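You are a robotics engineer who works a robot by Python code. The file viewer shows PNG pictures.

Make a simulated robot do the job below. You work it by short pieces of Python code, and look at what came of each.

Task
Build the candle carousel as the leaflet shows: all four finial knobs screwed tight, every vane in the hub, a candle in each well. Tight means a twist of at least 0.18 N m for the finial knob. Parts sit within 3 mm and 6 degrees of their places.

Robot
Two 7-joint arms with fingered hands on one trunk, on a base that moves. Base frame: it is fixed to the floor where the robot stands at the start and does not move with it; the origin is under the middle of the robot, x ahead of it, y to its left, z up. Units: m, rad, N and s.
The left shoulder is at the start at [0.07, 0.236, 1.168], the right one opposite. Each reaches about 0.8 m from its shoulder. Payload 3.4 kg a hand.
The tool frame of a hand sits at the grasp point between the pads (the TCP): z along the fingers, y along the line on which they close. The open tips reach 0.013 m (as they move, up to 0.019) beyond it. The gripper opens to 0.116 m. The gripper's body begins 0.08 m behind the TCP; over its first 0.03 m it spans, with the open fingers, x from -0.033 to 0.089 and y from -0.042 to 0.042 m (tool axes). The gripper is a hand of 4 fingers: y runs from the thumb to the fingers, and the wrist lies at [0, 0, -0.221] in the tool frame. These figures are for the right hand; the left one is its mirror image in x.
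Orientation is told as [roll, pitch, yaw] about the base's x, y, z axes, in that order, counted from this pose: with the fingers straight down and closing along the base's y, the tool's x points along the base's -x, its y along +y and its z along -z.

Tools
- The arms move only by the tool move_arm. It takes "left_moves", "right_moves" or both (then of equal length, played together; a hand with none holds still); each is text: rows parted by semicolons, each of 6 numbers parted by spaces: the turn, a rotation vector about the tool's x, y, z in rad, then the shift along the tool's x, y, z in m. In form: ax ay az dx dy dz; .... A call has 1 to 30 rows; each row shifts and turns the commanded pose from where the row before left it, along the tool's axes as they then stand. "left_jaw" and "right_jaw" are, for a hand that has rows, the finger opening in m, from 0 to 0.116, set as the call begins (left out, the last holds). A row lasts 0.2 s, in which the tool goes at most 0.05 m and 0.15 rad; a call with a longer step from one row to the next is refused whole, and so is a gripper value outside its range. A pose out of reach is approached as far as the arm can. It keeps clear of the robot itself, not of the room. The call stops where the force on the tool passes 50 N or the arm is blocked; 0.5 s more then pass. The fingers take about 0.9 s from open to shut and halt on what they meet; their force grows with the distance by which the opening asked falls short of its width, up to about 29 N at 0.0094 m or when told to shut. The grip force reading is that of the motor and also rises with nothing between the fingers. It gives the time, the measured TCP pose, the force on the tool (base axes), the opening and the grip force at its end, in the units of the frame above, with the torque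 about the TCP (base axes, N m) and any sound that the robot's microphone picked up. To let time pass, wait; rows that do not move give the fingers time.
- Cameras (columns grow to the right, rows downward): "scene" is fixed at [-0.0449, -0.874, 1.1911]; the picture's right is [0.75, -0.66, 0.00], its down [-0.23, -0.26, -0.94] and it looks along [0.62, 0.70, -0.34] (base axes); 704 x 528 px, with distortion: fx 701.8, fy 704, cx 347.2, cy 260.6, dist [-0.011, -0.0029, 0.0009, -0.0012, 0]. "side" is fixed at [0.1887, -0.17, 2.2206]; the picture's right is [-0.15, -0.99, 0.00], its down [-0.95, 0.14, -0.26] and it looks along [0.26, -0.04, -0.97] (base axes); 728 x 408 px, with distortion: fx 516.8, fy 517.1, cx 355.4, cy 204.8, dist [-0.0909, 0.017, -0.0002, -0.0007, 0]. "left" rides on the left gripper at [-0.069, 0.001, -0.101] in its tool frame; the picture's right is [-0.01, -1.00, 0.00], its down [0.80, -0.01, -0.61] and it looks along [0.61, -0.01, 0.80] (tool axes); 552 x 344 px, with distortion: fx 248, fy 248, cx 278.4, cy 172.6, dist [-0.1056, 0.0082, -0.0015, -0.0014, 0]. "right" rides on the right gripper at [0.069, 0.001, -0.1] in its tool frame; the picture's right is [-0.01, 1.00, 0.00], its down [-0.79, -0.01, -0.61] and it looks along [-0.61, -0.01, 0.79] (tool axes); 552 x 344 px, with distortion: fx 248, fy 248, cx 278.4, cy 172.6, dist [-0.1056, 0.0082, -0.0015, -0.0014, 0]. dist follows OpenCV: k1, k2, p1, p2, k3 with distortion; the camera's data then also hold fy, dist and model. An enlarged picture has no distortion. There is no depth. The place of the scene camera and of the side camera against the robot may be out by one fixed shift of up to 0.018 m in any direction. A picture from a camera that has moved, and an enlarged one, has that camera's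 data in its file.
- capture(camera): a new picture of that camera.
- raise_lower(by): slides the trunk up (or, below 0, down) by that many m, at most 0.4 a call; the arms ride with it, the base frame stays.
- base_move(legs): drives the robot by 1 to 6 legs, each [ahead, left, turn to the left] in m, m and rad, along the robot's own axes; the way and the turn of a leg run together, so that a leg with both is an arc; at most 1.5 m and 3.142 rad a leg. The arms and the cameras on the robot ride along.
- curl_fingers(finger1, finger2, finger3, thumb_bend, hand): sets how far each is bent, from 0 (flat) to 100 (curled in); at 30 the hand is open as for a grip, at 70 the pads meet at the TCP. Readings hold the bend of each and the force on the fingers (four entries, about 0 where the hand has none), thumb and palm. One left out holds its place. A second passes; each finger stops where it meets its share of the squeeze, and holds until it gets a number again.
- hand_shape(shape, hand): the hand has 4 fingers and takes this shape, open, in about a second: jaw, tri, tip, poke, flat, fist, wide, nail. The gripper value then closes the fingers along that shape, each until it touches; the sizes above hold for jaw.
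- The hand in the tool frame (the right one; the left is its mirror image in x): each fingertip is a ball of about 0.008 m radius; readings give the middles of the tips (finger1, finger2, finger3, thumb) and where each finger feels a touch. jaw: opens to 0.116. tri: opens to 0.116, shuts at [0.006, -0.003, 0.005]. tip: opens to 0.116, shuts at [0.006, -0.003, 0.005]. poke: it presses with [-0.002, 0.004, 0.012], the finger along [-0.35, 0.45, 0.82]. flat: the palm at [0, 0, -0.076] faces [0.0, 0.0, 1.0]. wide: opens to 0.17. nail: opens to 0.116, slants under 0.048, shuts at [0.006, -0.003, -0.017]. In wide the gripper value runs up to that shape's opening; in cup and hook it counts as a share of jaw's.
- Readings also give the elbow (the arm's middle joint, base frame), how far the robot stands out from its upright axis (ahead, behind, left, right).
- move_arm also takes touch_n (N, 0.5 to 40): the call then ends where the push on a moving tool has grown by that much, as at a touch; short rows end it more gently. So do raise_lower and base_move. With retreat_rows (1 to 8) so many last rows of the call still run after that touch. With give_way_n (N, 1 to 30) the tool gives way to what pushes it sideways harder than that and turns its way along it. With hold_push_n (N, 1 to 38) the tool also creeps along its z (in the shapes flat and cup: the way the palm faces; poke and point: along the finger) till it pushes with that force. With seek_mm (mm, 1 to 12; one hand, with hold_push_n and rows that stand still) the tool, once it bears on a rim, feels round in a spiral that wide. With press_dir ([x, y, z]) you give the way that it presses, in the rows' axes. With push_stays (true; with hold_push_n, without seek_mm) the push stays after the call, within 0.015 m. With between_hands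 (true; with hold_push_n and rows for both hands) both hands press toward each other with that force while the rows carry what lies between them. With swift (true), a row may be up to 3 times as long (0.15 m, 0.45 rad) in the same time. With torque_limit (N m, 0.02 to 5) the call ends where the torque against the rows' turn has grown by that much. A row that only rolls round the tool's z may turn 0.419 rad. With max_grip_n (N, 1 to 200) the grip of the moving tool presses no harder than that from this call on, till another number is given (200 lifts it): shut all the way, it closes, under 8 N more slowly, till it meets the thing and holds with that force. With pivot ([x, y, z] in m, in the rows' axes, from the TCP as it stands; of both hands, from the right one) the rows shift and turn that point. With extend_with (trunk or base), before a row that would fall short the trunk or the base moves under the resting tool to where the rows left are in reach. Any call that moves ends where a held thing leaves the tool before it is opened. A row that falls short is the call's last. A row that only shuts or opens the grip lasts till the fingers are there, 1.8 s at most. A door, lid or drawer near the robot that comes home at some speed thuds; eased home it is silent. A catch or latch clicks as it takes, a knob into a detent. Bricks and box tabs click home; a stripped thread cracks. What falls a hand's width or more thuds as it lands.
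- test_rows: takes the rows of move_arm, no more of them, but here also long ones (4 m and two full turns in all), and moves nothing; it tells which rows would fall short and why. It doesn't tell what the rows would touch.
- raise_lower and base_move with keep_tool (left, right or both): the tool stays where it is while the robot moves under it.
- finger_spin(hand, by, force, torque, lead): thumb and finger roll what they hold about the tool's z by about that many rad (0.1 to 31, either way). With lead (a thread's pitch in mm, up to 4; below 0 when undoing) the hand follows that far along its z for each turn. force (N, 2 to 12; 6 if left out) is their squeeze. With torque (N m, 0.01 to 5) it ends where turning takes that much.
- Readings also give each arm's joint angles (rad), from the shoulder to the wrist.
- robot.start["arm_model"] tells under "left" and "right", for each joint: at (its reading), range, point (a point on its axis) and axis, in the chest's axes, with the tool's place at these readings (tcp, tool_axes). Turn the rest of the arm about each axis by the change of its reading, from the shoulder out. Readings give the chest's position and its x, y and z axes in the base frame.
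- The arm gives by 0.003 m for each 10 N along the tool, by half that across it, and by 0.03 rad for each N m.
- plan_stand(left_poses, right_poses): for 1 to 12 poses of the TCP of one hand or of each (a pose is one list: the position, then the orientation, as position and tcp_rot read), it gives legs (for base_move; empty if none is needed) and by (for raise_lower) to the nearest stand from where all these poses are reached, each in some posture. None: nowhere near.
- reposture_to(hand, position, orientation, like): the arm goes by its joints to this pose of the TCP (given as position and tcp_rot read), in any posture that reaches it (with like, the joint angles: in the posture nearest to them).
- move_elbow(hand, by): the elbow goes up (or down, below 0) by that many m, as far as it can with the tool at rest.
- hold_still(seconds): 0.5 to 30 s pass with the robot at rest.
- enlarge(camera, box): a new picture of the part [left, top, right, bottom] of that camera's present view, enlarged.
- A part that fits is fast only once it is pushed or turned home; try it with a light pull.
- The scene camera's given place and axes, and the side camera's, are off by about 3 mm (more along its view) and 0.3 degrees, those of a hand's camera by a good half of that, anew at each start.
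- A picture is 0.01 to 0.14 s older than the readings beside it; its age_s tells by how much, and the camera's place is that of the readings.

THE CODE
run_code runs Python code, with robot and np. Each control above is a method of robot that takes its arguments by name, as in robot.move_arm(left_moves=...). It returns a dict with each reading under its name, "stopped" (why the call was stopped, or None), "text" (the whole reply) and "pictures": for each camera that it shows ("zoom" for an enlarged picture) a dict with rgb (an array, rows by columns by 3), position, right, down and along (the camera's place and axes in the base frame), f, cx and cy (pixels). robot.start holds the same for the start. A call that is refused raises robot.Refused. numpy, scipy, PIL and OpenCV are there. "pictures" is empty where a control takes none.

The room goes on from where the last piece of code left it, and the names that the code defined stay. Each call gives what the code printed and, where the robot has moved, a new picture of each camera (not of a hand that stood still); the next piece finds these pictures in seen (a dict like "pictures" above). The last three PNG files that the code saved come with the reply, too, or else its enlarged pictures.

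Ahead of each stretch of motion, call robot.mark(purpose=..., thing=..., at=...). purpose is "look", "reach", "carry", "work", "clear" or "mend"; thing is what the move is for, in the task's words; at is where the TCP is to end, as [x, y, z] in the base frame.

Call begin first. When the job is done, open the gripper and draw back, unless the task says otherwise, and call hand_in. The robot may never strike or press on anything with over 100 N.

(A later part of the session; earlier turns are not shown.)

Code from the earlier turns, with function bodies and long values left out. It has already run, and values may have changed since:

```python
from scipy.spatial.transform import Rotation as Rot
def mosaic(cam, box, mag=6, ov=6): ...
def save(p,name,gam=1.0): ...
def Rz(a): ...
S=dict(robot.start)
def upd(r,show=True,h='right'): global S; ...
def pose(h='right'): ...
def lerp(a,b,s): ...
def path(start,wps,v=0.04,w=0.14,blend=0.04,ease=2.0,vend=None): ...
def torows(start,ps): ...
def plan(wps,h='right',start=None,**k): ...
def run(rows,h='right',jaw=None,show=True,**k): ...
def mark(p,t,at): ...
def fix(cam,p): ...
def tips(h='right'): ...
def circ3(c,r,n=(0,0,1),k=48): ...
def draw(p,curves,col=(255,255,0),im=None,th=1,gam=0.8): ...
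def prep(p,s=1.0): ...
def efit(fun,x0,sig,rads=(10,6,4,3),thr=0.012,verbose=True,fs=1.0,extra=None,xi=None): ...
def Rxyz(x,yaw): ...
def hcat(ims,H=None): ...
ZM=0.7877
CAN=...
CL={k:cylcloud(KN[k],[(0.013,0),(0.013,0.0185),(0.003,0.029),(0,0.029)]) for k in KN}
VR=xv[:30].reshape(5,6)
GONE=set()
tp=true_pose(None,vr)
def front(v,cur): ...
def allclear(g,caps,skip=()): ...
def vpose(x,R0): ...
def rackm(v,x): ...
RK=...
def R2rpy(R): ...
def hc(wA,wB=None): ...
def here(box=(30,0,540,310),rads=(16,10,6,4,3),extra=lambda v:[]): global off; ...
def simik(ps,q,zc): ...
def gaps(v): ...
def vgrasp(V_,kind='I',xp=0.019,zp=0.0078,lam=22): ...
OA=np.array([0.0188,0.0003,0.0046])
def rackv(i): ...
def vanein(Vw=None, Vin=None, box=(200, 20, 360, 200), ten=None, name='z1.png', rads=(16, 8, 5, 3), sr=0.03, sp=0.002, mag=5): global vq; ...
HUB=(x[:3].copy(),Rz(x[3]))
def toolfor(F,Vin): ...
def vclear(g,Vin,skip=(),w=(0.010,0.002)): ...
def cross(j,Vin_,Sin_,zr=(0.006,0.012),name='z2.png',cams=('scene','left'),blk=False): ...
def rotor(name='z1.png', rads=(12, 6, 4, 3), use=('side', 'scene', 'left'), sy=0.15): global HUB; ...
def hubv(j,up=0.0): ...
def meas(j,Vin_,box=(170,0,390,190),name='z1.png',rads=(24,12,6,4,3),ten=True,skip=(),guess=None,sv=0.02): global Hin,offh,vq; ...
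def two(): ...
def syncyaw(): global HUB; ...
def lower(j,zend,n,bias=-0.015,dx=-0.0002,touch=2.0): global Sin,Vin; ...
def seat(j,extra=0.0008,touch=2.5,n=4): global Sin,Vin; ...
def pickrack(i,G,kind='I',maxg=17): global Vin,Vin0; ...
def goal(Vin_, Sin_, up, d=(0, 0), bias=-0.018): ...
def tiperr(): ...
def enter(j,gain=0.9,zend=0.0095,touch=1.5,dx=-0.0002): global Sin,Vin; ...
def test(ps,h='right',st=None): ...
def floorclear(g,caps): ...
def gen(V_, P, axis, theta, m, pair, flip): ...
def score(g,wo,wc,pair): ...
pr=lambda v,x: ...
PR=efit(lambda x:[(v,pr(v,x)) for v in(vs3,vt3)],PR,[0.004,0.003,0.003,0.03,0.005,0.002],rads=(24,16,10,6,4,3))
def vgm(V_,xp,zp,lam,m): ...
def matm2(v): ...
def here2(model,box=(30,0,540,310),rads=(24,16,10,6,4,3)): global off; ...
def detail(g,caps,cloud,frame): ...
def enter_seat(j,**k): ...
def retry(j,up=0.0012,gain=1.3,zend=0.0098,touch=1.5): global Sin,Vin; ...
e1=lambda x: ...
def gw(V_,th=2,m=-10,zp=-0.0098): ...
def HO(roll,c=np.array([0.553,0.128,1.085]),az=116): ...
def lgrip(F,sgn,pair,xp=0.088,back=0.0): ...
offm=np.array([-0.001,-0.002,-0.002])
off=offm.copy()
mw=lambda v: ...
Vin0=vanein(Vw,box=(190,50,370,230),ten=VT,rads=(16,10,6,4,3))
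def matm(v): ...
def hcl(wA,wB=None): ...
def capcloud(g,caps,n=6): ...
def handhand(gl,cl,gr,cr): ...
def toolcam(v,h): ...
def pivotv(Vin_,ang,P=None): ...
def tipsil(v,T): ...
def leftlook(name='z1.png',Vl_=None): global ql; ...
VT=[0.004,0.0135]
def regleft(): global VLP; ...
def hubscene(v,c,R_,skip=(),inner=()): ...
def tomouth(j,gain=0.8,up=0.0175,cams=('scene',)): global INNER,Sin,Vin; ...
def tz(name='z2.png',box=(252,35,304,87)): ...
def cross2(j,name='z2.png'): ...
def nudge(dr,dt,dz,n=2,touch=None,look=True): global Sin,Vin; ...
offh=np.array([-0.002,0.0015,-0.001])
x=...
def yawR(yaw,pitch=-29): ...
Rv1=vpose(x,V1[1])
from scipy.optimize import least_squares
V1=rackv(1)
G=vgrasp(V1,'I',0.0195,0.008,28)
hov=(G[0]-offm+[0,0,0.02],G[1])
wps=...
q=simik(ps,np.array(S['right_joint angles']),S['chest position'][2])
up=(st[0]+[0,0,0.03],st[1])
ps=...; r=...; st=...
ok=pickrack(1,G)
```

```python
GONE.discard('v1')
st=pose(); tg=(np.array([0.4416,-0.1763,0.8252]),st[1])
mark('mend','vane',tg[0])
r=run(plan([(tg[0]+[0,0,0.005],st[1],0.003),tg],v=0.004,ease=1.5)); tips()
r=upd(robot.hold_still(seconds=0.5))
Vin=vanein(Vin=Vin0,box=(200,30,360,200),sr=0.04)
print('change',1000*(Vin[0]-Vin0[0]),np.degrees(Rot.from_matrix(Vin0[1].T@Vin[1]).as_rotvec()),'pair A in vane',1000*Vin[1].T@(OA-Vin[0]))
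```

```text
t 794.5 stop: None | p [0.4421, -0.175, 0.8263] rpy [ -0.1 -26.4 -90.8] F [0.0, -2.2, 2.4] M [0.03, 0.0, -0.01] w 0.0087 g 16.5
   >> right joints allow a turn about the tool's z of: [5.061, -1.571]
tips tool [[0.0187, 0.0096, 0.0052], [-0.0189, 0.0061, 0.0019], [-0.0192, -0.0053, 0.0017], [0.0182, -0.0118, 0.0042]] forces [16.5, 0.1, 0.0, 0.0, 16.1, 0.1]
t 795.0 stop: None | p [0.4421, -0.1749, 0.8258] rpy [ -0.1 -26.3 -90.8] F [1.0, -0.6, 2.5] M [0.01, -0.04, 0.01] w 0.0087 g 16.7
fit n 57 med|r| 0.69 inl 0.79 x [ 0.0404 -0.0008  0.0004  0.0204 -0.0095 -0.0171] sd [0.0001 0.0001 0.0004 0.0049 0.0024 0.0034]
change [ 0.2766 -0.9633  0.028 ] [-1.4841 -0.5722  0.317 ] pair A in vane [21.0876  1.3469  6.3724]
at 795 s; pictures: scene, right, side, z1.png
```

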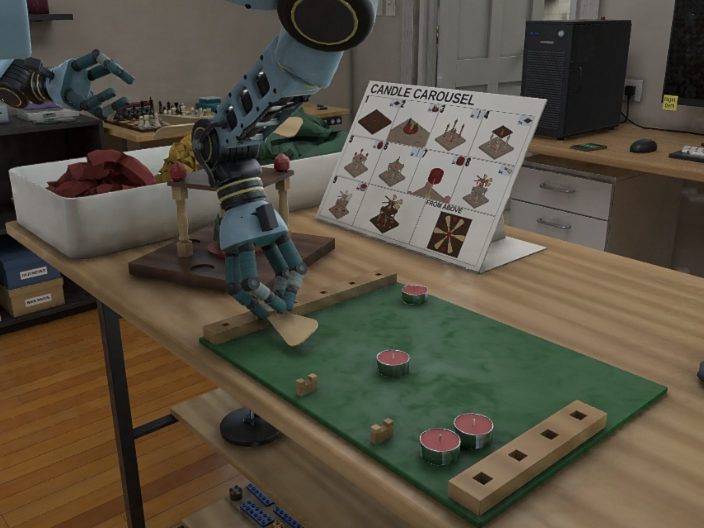

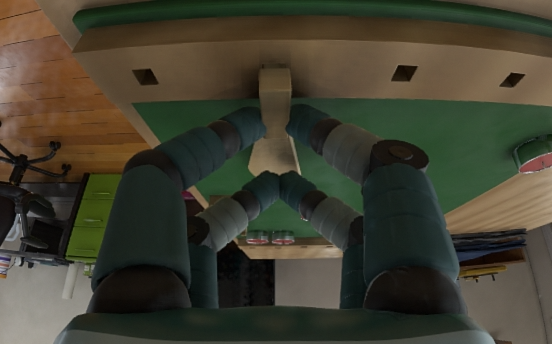

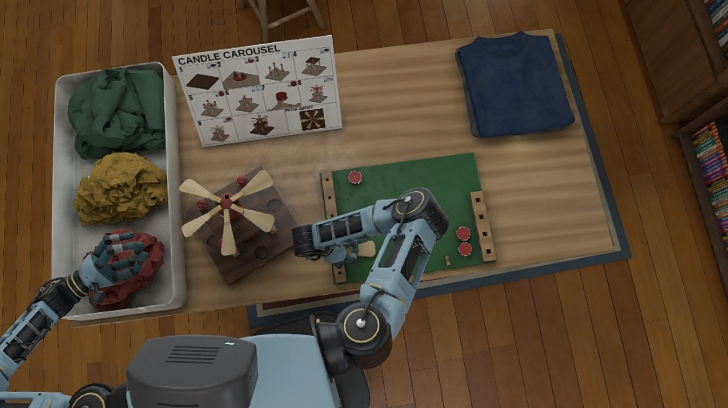

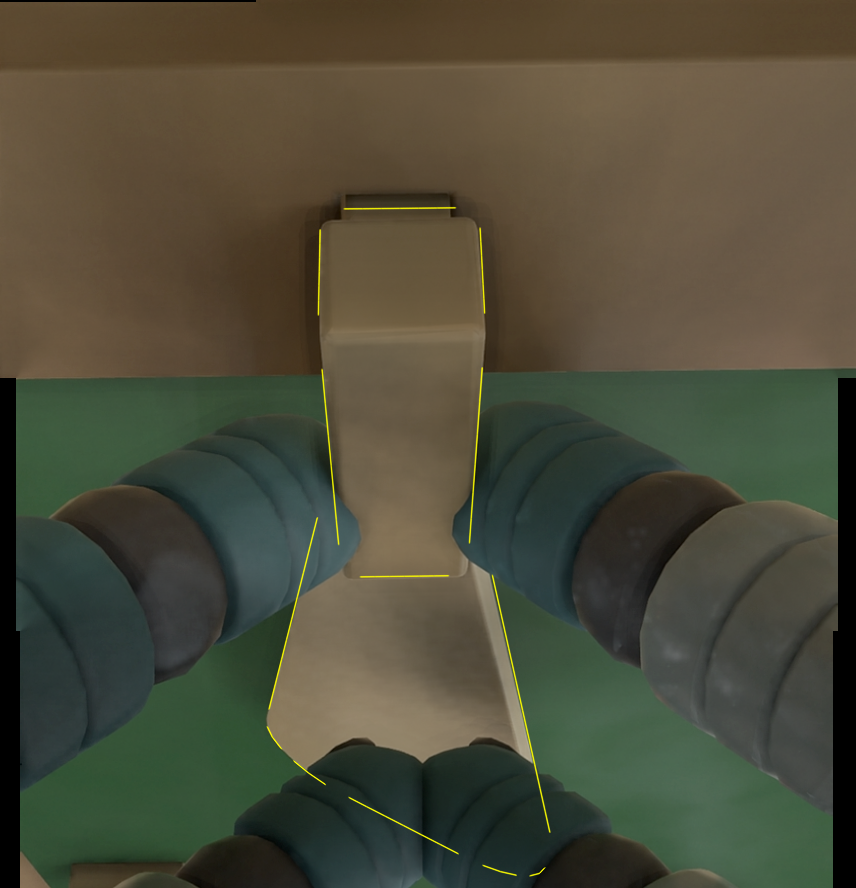

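```python
st=pose()
r=run(torows(st,[(st[0]+[0,0,0.001],st[1]),(st[0]+[0,0,0.002],st[1])])+[np.zeros(6)]*4); tips()
Vin=vanein(Vin=Vin0,box=(200,30,360,200),sr=0.04)
print('change',1000*(Vin[0]-Vin0[0]),np.degrees(Rot.from_matrix(Vin0[1].T@Vin[1]).as_rotvec()),'pair A in vane',1000*Vin[1].T@(OA-Vin[0]))
v=tz('z2.png',box=(235,40,290,90))
```

```text
t 796.3 stop: None | p [0.4427, -0.1745, 0.8257] rpy [ -0.1 -26.4 -90.8] F [0.1, 0.6, -1.3] M [0.01, 0.02, 0.02] w 0.0087 g 16.7
   >> right joints allow a turn about the tool's z of: [5.061, -1.571]
tips tool [[0.0187, 0.0096, 0.0052], [-0.0189, 0.0061, 0.0019], [-0.0192, -0.0053, 0.0017], [0.0182, -0.0118, 0.0042]] forces [16.5, 0.0, 0.1, 0.0, 16.4, 0.0]
fit n 59 med|r| 0.43 inl 0.93 x [ 0.04   -0.0009  0.0015  0.0307 -0.0256 -0.0132] sd [0.0001 0.     0.0003 0.0044 0.0028 0.0028]
change [-0.1499 -1.0139  1.1632] [-1.8765 -1.5065 -0.1486] pair A in vane [20.2833  1.4925  6.8623]
at 796 s; pictures: scene, side, z1.png, z2.png
```

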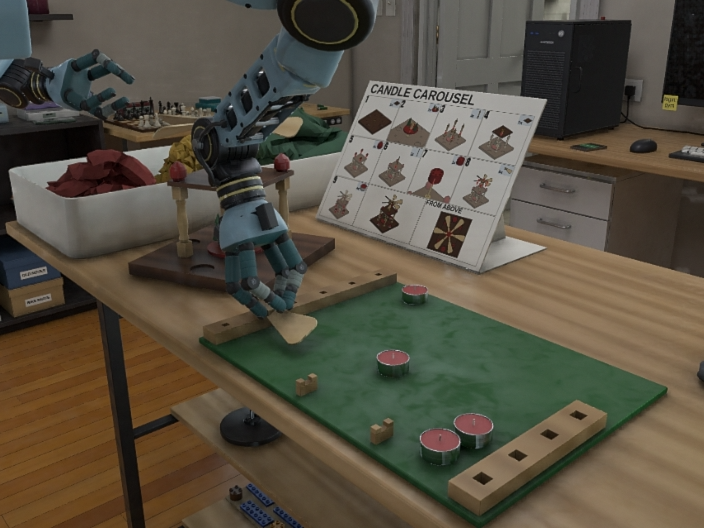

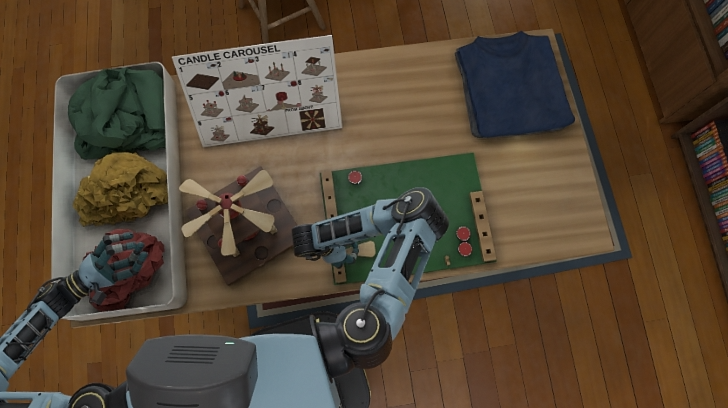

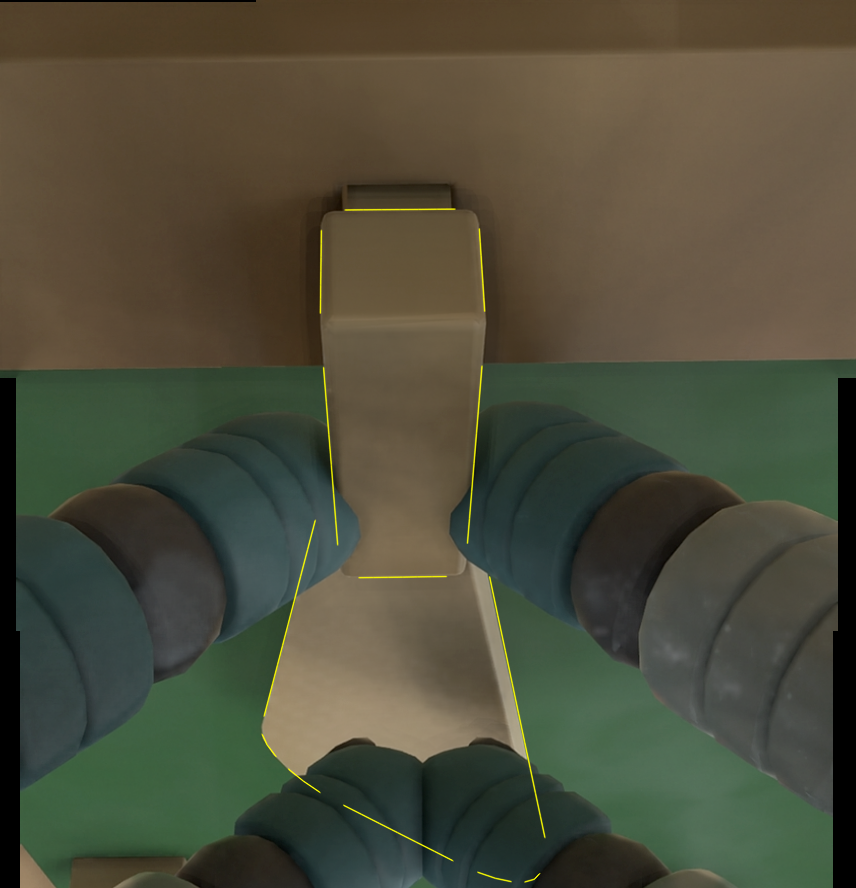

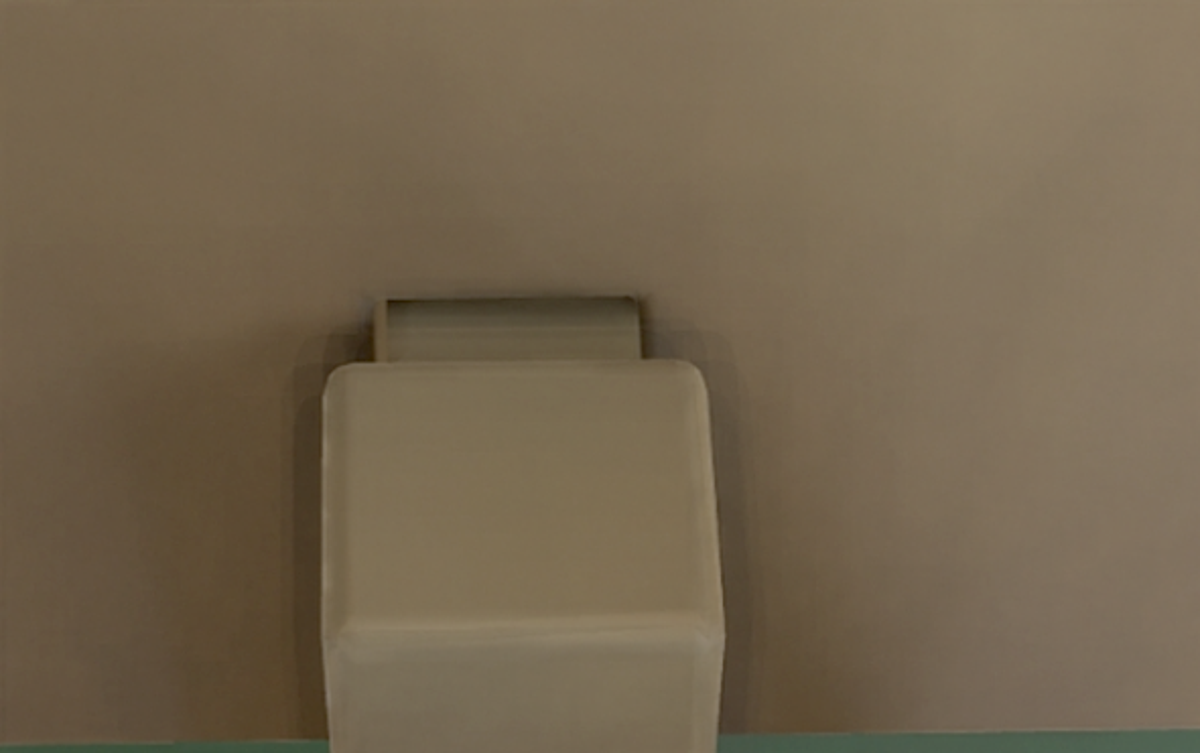

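```python
print(RK,PR,CAN)
p,R_=pose(); Rw=R_@Vin[1]; print('vane in world rot vs rack',np.degrees(Rot.from_matrix(Rz(np.radians(-90.4)).T@Rw).as_rotvec()))
print('pair A touch',S['right_touch'])
```

```text
[ 0.5225 -0.1429  0.8033 -0.0082  0.1606  0.015 ] [ 0.4599 -0.5614  0.804  -0.0084  0.1     0.0175] {'cA': array([ 0.4837, -0.3503,  0.7877]), 'cB': array([ 0.4002, -0.4971,  0.7877]), 'cC': array([ 0.4445, -0.5012,  0.7877]), 'cD': array([ 0.6541, -0.224 ,  0.7877])}
vane in world rot vs rack [-1.2386  0.3692 -1.6825]
pair A touch [[0.0194, 0.0053, 0.005], None, None, [0.0183, -0.0066, 0.0038]]
at 796 s; pictures: none, as the robot has not moved
```

```python
MC=np.array([0.52,-0.35,ZM])
def mv(x,P): return MC+(P-MC)@Rz(x[2]).T+[x[0],x[1],0]
def rk(x,Rk): c=mv(x,np.array([Rk[0],Rk[1],ZM])); return np.r_[c[:2],Rk[2],Rk[3]+x[2],Rk[4:]]
def matall(v,x): return front(v,rackm(v,rk(x,RK))+rackm(v,rk(x,PR))+[circ3(mv(x,CAN[k])+[0,0,0.0155],0.0188,k=40) for k in CAN if k not in GONE])
def matfit(name='z1.png'):
    a=fix('scene',mosaic('scene',[190,255,680,528],mag=3)); prep(a); b=fix('side',mosaic('side',[310,145,505,295],mag=4)); prep(b)
    x=efit(lambda x:[(v,matall(v,x)) for v in(a,b)],[0,0,0],[0.004,0.004,0.02],rads=(14,8,5,3))
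    if name: save(hcat([draw(v,matall(v,x),gam=0.7) for v in(a,b)],620),name)
    return x
xm=matfit(); print(1000*xm[:2],np.degrees(xm[2]))
```

```text
fit n 946 med|r| 0.47 inl 0.95 x [-0.0011  0.002  -0.0016] sd [0.0001 0.     0.0002]
[-1.0823  1.975 ] -0.09430919890140202
at 796 s; pictures: z1.png
```

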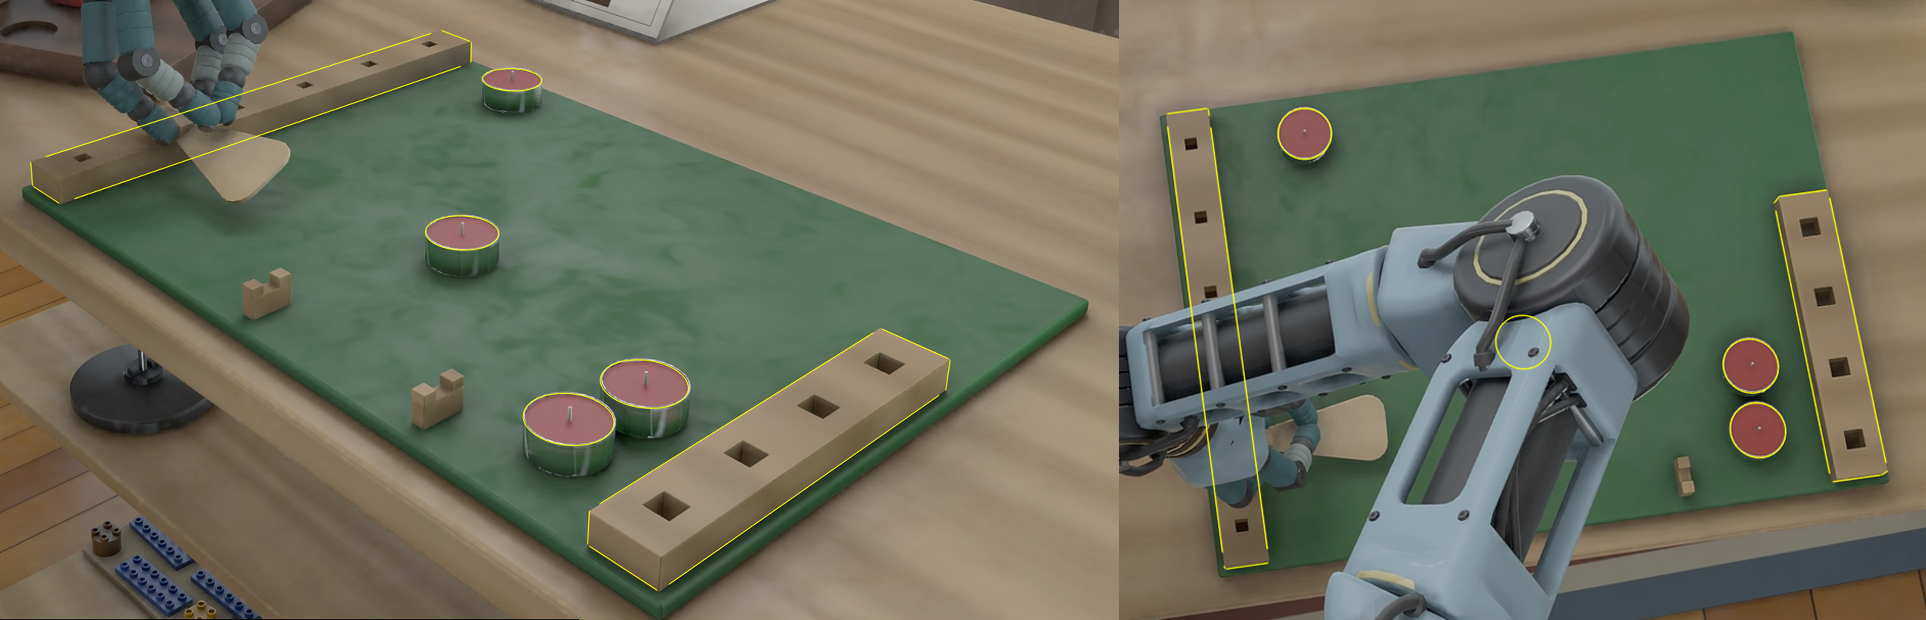

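```python
def applymat(x):
    global RK,PR
    RK=rk(x,RK); PR=rk(x,PR)
    for k in CAN: CAN[k]=mv(x,CAN[k])
    for k in ['cA','cB','cC','cD','cr0','cr2','rack','prack','v1']: CL[k]=mv(x,CL[k])
    VR[:,:3]=mv(x,VR[:,:3])
applymat(xm)
p,R_=pose(); F0=(p+R_@Vin[0],R_@Vin[1]); piv=F0[0]-F0[1][:,2]*0.007
ps=[]
for s,z in ((0.5,0.0),(1,0.0003),(1,0.0012),(1,0.0025),(1,0.0042)):
    Rv=F0[1]@Rot.from_rotvec(np.radians([1.4,-0.5,1.7])*s).as_matrix()
    ps.append(toolfor((piv+Rv[:,2]*0.007+[0,0,z],Rv),Vin))
mark('mend','vane',ps[-1][0])
r=run(torows(pose(),ps)+[np.zeros(6)]*3,touch_n=2.0); tips()
Vin=vanein(Vin=Vin,box=(200,30,360,200),sr=0.04)
print('change',1000*(Vin[0]-Vin0[0]),np.degrees(Rot.from_matrix(Vin0[1].T@Vin[1]).as_rotvec()),'pair A in vane',1000*Vin[1].T@(OA-Vin[0]))
p,R_=pose(); print('vane rot vs rack',np.degrees(Rot.from_matrix(Rz(np.radians(-90.56)).T@R_@Vin[1]).as_rotvec()))
v=tz('z2.png',box=(235,30,290,85))
```

```text
t 798.1 stop: None | p [0.4427, -0.174, 0.8307] rpy [  1.8 -26.7 -90. ] F [0.1, -0.6, -0.7] M [0.01, -0.01, -0.02] w 0.0087 g 17.0
   >> right joints allow a turn about the tool's z of: [5.061, -1.571]
tips tool [[0.0187, 0.0096, 0.0052], [-0.0189, 0.0061, 0.0019], [-0.0192, -0.0053, 0.0017], [0.0182, -0.0118, 0.0042]] forces [16.5, 0.1, 0.0, 0.1, 16.6, 0.0]
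fit n 59 med|r| 0.44 inl 0.92 x [ 0.0398 -0.0009  0.0015  0.0012  0.0083  0.0029] sd [0.0001 0.     0.0003 0.0042 0.0026 0.0026]
change [-0.3221 -1.0493  1.0676] [-1.8693 -1.0323 -0.3233] pair A in vane [20.1108  1.588   6.8676]
vane rot vs rack [ 0.4552  0.5693 -0.0378]
at 798 s; pictures: scene, right, side, z1.png, z2.png
```

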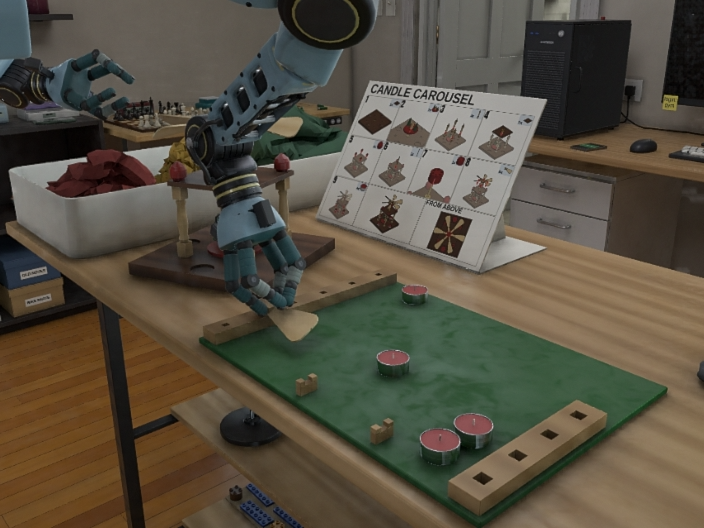

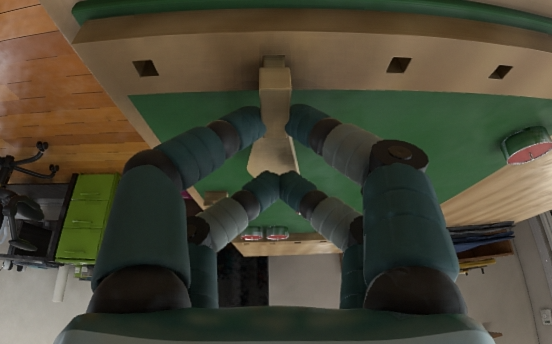

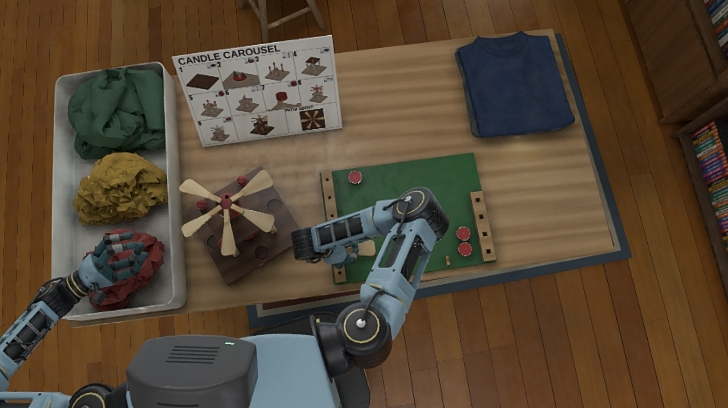

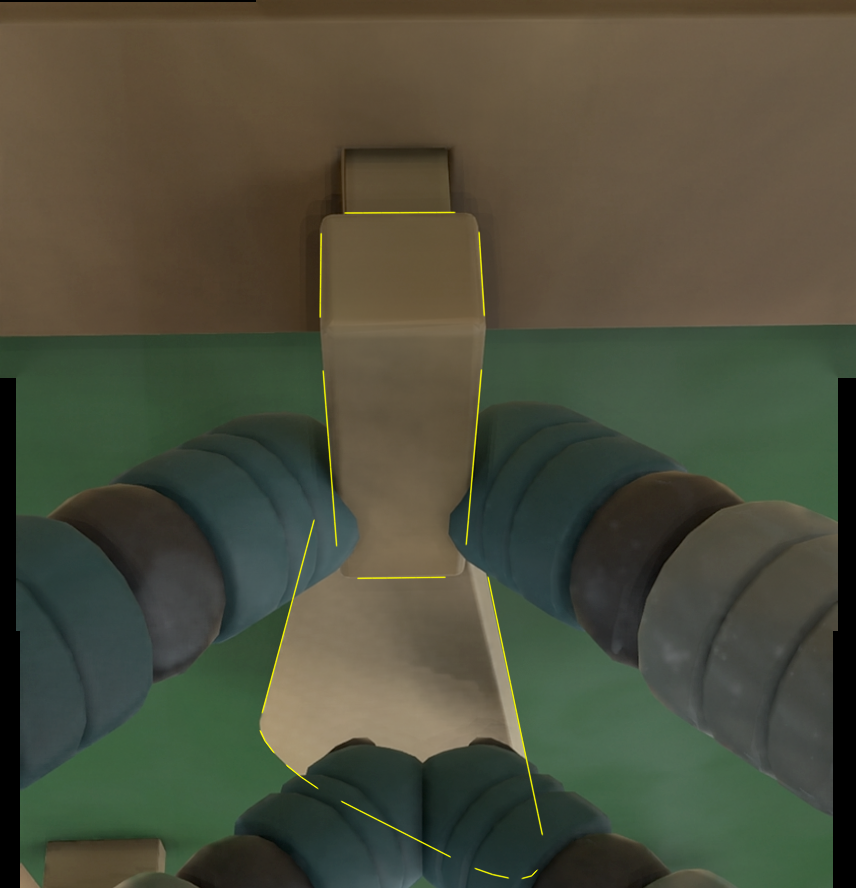

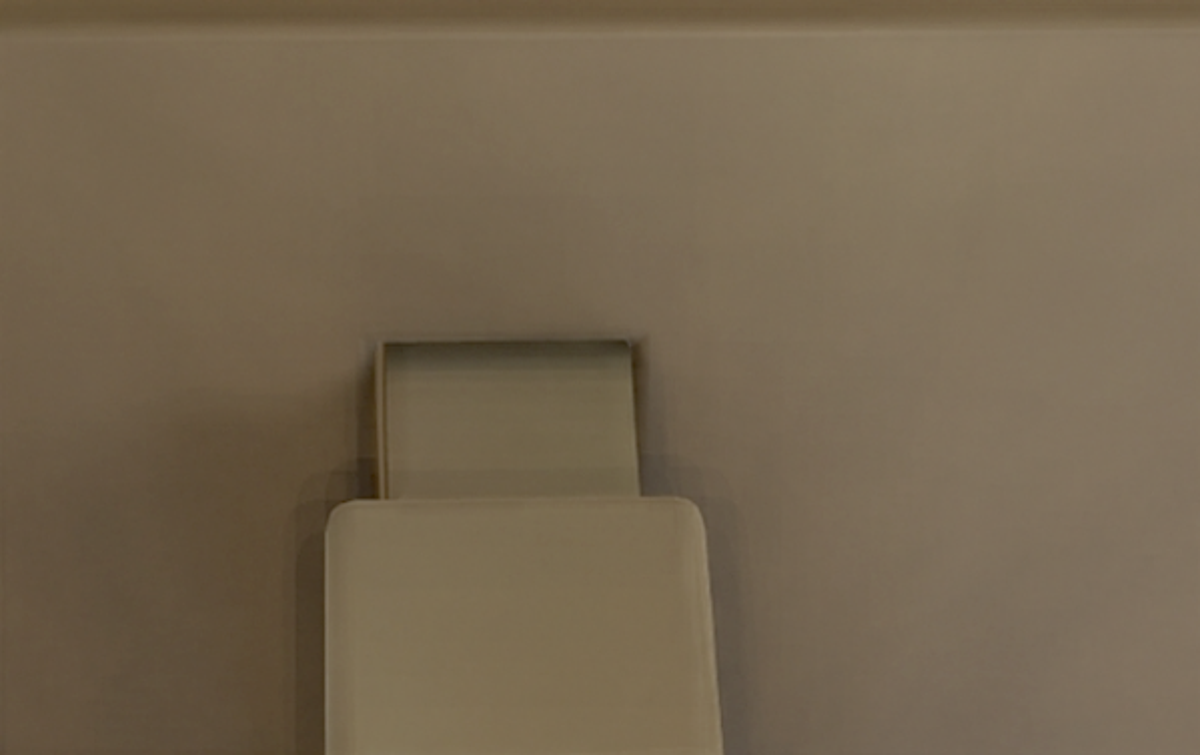

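```python
st=pose(); mark('carry','vane',HUB[0]+[0.05,0,0.02])
r=run(plan([(st[0]+[-0.0002,0.0003,0.018],st[1])],v=0.005,ease=1.0),touch_n=2.0); tips()
Vin=vanein(Vin=Vin,box=(200,30,360,200),ten=VT,sr=0.04)
print('change',1000*(Vin[0]-Vin0[0]),np.degrees(Rot.from_matrix(Vin0[1].T@Vin[1]).as_rotvec()),'pair A in vane',1000*Vin[1].T@(OA-Vin[0]))
GONE.add('v1')
USEV=True; rotor(name='z2.png',use=('side','left')); USEV=False
```

```text
t 799.6 stop: None | p [0.4422, -0.1735, 0.8496] rpy [  1.8 -26.7 -90. ] F [0.0, -0.5, 0.0] M [0.01, -0.01, 0.03] w 0.0087 g 16.7
   >> right joints allow a turn about the tool's z of: [5.061, -1.571]
tips tool [[0.0187, 0.0096, 0.0052], [-0.0189, 0.0061, 0.0019], [-0.0192, -0.0053, 0.0017], [0.0182, -0.0118, 0.0042]] forces [16.5, 0.1, 0.1, 0.0, 16.4, 0.0]
fit n 66 med|r| 0.32 inl 0.88 x [ 0.0399 -0.001   0.0013  0.0058 -0.0024 -0.0043] sd [0.0001 0.     0.0003 0.0028 0.0024 0.0017]
change [-0.2361 -1.0984  0.8876] [-2.2756 -1.1795 -0.2582] pair A in vane [20.2878  1.5726  6.7065]
fit n 768 med|r| 1.04 inl 0.65 x [ 0.5627  0.1058  1.0118 -0.0586] sd [0.     0.0001 0.0001 0.0006]
hub [0.5627 0.1058 1.0118] yaw -3.35 was -2.57
at 800 s; pictures: scene, right, side, z1.png, z2.png
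```

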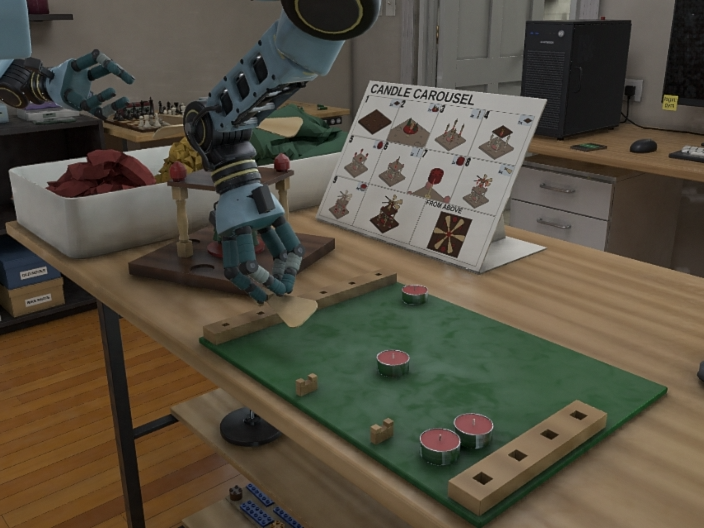

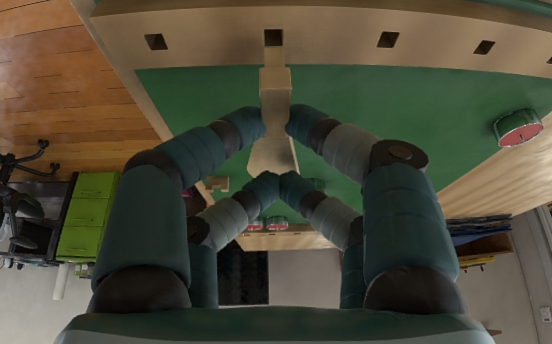

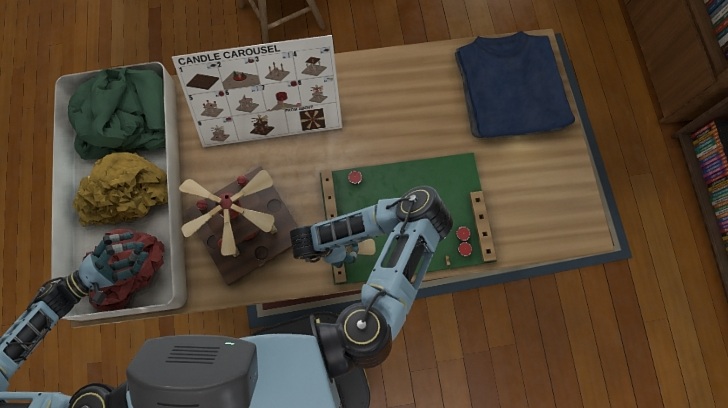

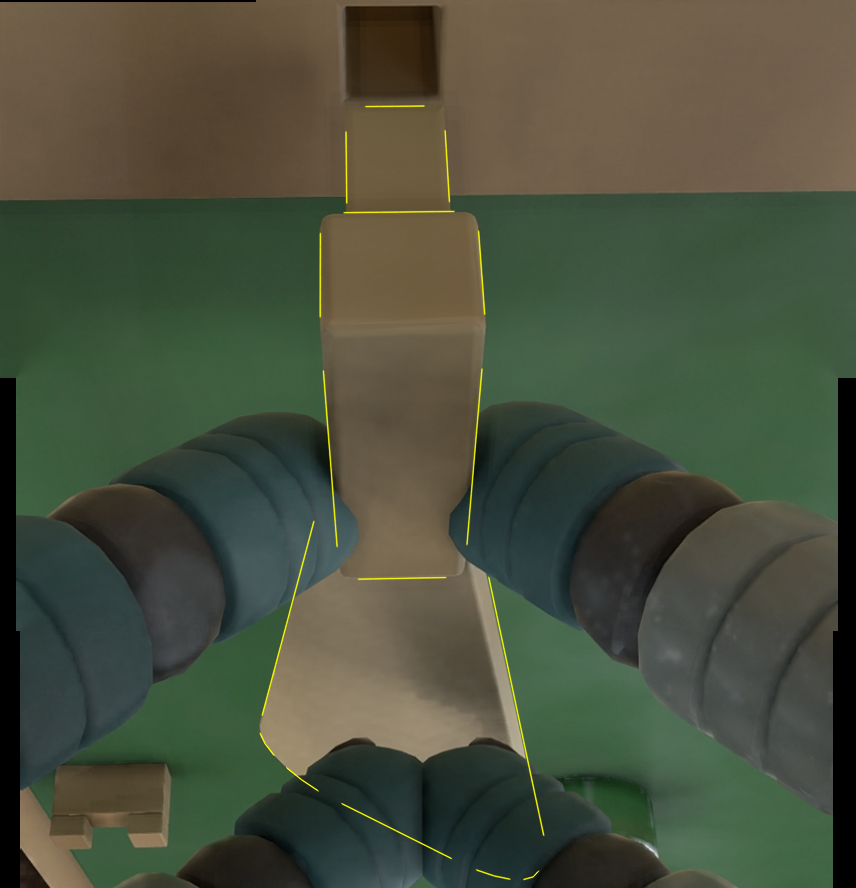

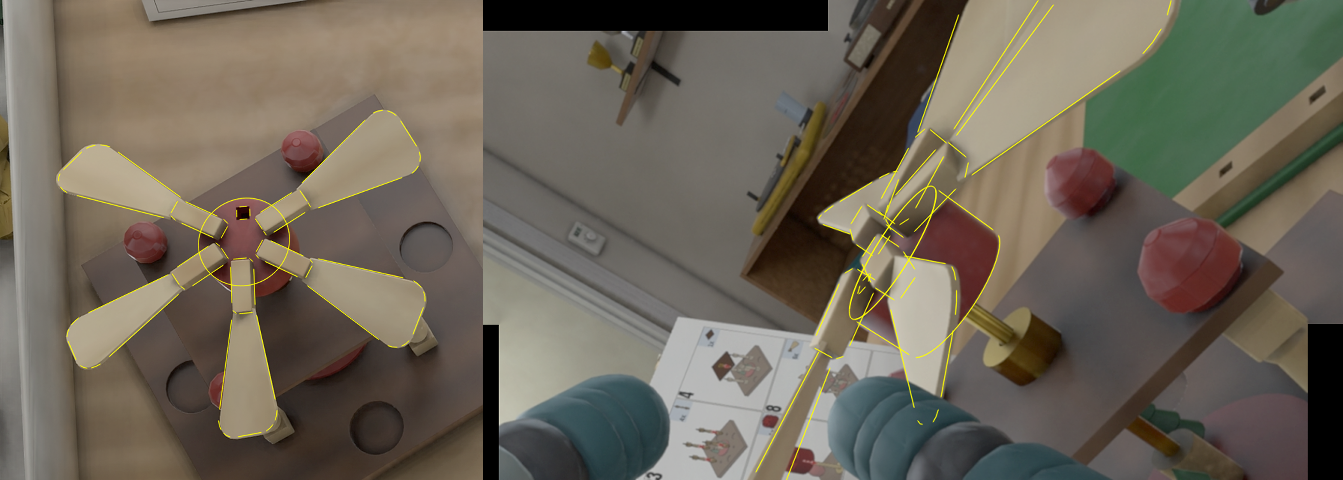

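```python
j=0; offh=np.array([-0.0015,0.001,-0.0013])
T1=toolfor(hubv(j,0.0215),Vin); T1=(T1[0]-offh,T1[1]); st=pose()
print(T1[0],np.degrees(R2rpy(T1[1])))
wps=[(st[0]+[0.005,-0.005,0.05],st[1],0.03),(np.array([0.54,-0.17,1.07]),lerp(st,T1,0.35)[1],0.07),(T1[0]+[0,-0.04,0.035],lerp(st,T1,0.95)[1],0.03),(T1[0]+[0,0,0.012],T1[1],0.008),T1]
ps=path(st,wps,v=0.04,w=0.11); print(len(ps)); print(test(ps[:30]))
for g in ps: print(np.round(g[0],3),np.round(np.degrees(R2rpy(g[1]))),vclear((g[0]+offh,g[1]),Vin))
q=simik(ps,np.array(S['right_joint angles']),S['chest position'][2]); print(S['right_joint angles']); print(np.round(q[::3],2)); print([J['range'] for J in robot.start['arm_model']['right']['joints']] if 'joints' in robot.start['arm_model']['right'] else robot.start['arm_model']['right'].keys())
```

```text
[0.6182 0.103  1.054 ] [  1.7721 -27.1191  -2.7516]
18
every row is in reach
right fingertips at the last pose, as now bent (base frame): [[0.603, 0.114, 1.04], [0.635, 0.109, 1.06], [0.635, 0.098, 1.059], [0.603, 0.092, 1.04]]
[ 0.443 -0.175  0.863] [  2. -27. -90.] ([('rack', 36.0), ('m4', 44.4)], [('rack', 25.2), ('cr0', 89.5)])
[ 0.447 -0.177  0.888] [  2. -27. -90.] ([('m4', 55.4), ('rack', 61.9)], [('rack', 51.0), ('cr0', 101.1)])
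[ 0.461 -0.177  0.925] [  2. -27. -85.] ([('m4', 63.1), ('knobs', 97.8)], [('rack', 87.4), ('base', 126.8)])
[ 0.48  -0.176  0.959] [  2. -27. -79.] ([('m4', 56.0), ('knobs', 109.5)], [('rack', 121.8), ('base', 149.1)])
[ 0.498 -0.174  0.994] [  2. -27. -73.] ([('m4', 59.9), ('knobs', 128.6)], [('m4', 137.2), ('deck', 151.7)])
[ 0.517 -0.171  1.026] [  2. -27. -67.] ([('m4', 75.0), ('m5', 124.2)], [('m4', 127.1), ('m5', 154.7)])
[ 0.532 -0.16   1.049] [  2. -27. -61.] ([('m4', 86.6), ('m5', 117.0)], [('m4', 117.4), ('m5', 143.1)])
[ 0.545 -0.143  1.065] [  2. -27. -55.] ([('m4', 93.2), ('m5', 107.6)], [('m4', 104.7), ('m5', 127.1)])
[ 0.556 -0.12   1.073] [  2. -27. -49.] ([('m4', 92.6), ('m5', 96.1)], [('m4', 87.1), ('m5', 109.0)])
[ 0.566 -0.094  1.076] [  2. -27. -42.] ([('m4', 80.2), ('m5', 81.9)], [('m4', 67.1), ('m5', 89.4)])
[ 0.575 -0.066  1.078] [  2. -27. -36.] ([('m5', 64.9), ('m4', 69.4)], [('m4', 50.0), ('m5', 70.5)])
[ 0.584 -0.039  1.081] [  2. -27. -30.] ([('m5', 54.5), ('m4', 63.5)], [('m4', 40.5), ('m5', 56.5)])
[ 0.593 -0.011  1.083] [  2. -27. -24.] ([('m5', 47.3), ('m4', 61.1)], [('m4', 39.4), ('m5', 47.5)])
[0.603 0.016 1.085] [  2. -27. -18.] ([('m5', 40.4), ('m4', 63.7)], [('m5', 35.4), ('m4', 41.1)])
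[0.612 0.044 1.087] [  2. -27. -11.] ([('m5', 40.2), ('hubup', 58.7)], [('m5', 29.8), ('m4', 41.5)])
[0.618 0.078 1.08 ] [  2. -27.  -6.] ([('m5', 33.8), ('m1', 45.6)], [('m5', 21.9), ('m4', 28.7)])
[0.618 0.1   1.066] [  2. -27.  -3.] ([('m5', 26.4), ('m1', 27.4)], [('m5', 9.3), ('m1', 11.4)])
[0.618 0.103 1.054] [  2. -27.  -3.] ([('m1', 17.5), ('m5', 18.3)], [('m5', 5.7), ('m1', 5.7)])
[1.262, 0.831, -2.108, 2.049, -2.204, 1.503, -1.545]
[[ 1.29  0.85 -2.1   2.08 -2.18  1.52 -1.56  0.  ]
 [ 1.53  0.98 -2.02  2.26 -2.06  1.66 -1.82  0.  ]
 [ 1.74  1.02 -1.91  2.28 -1.95  1.71 -2.25  0.  ]
 [ 1.78  0.84 -1.85  2.19 -1.92  1.65 -2.49  0.  ]
 [ 1.77  0.63 -1.81  2.03 -1.93  1.54 -2.74  0.  ]
 [ 2.02  0.31 -2.09  1.81 -1.73  1.15 -2.95  0.  ]]
dict_keys(['at', 'range', 'point', 'axis', 'slides', 'tcp', 'tool_axes'])
at 800 s; pictures: scene, side
```

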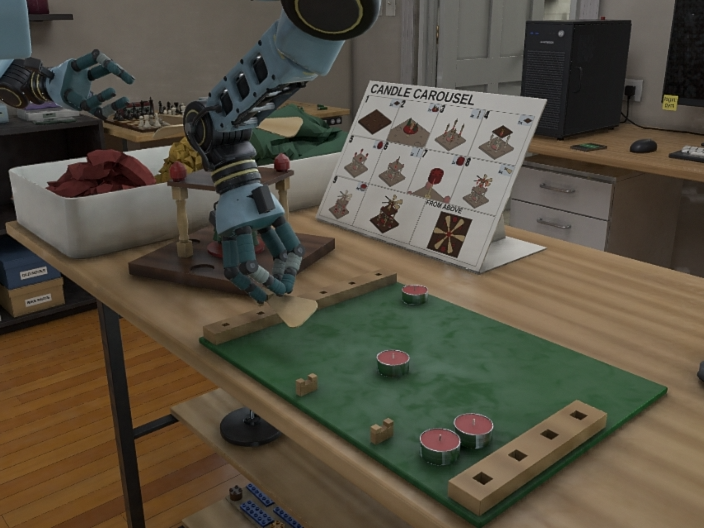

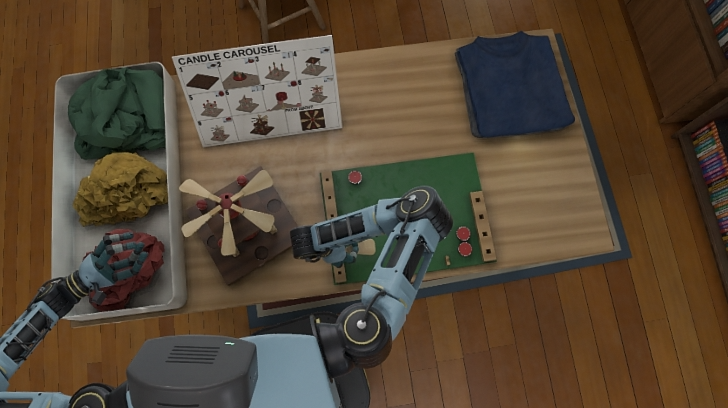

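```python
T1=toolfor(hubv(j,0.023),Vin); T1=(T1[0]-offh,T1[1]); st=pose()
wps=[(st[0]+[0.005,-0.005,0.05],st[1],0.03),(np.array([0.54,-0.17,1.07]),lerp(st,T1,0.35)[1],0.07),(T1[0]+[0,-0.03,0.036],lerp(st,T1,0.96)[1],0.03),(T1[0]+[0,0,0.016],T1[1],0.008),T1]
ps=path(st,wps,v=0.038,w=0.11,ease=2.5); print(test(ps))
mark('carry','vane',T1[0])
r=run(torows(st,ps)); tips()
INNER=[]
Vin,Sin=meas(j,Vin,rads=(30,20,12,6,4,3)); cross(j,Vin,Sin)
```

```text
every row is in reach
right fingertips at the last pose, as now bent (base frame): [[0.603, 0.114, 1.041], [0.635, 0.109, 1.061], [0.635, 0.098, 1.06], [0.603, 0.092, 1.042]]
t 803.9 stop: None | p [0.6164, 0.1046, 1.0534] rpy [  1.4 -27.   -2.6] F [-0.8, -0.3, -0.9] M [-0.01, -0.04, -0.01] w 0.0087 g 16.7
   >> right joints allow a turn about the tool's z of: [6.283, 0.0]
tips tool [[0.0187, 0.0096, 0.0052], [-0.0189, 0.0061, 0.0019], [-0.0192, -0.0053, 0.0017], [0.0182, -0.0118, 0.0042]] forces [16.3, 0.0, 0.1, 0.0, 16.3, 0.0]
fit n 19 med|r| 0.95 inl 0.74 x [ 0.0641 -0.0024  0.0081 -0.0002 -0.0012  0.0725] sd [0.0003 0.0001 0.0003 0.0118 0.0141 0.0085]
tenon tip in slot [-0.59 -0.05  3.58] origin [-0.37  0.11 17.08] rot [-0.7   0.9  -3.91] | in-hand change [-0.1  -0.1   0.05] [-0.43  0.68  0.23] offh [-0.2  1.1 -5.2]
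scene dir in slot [ 0.88 -0.48] tip lateral -0.89 (hand cam says -0.5 ) hub shift [-0.31 -0.18]
left dir in slot [-0.8 -0.6] tip lateral 0.59 (hand cam says 0.5 ) hub shift [-0.95 -0.33]
at 804 s; pictures: scene, right, side, z1.png, z2.png
```

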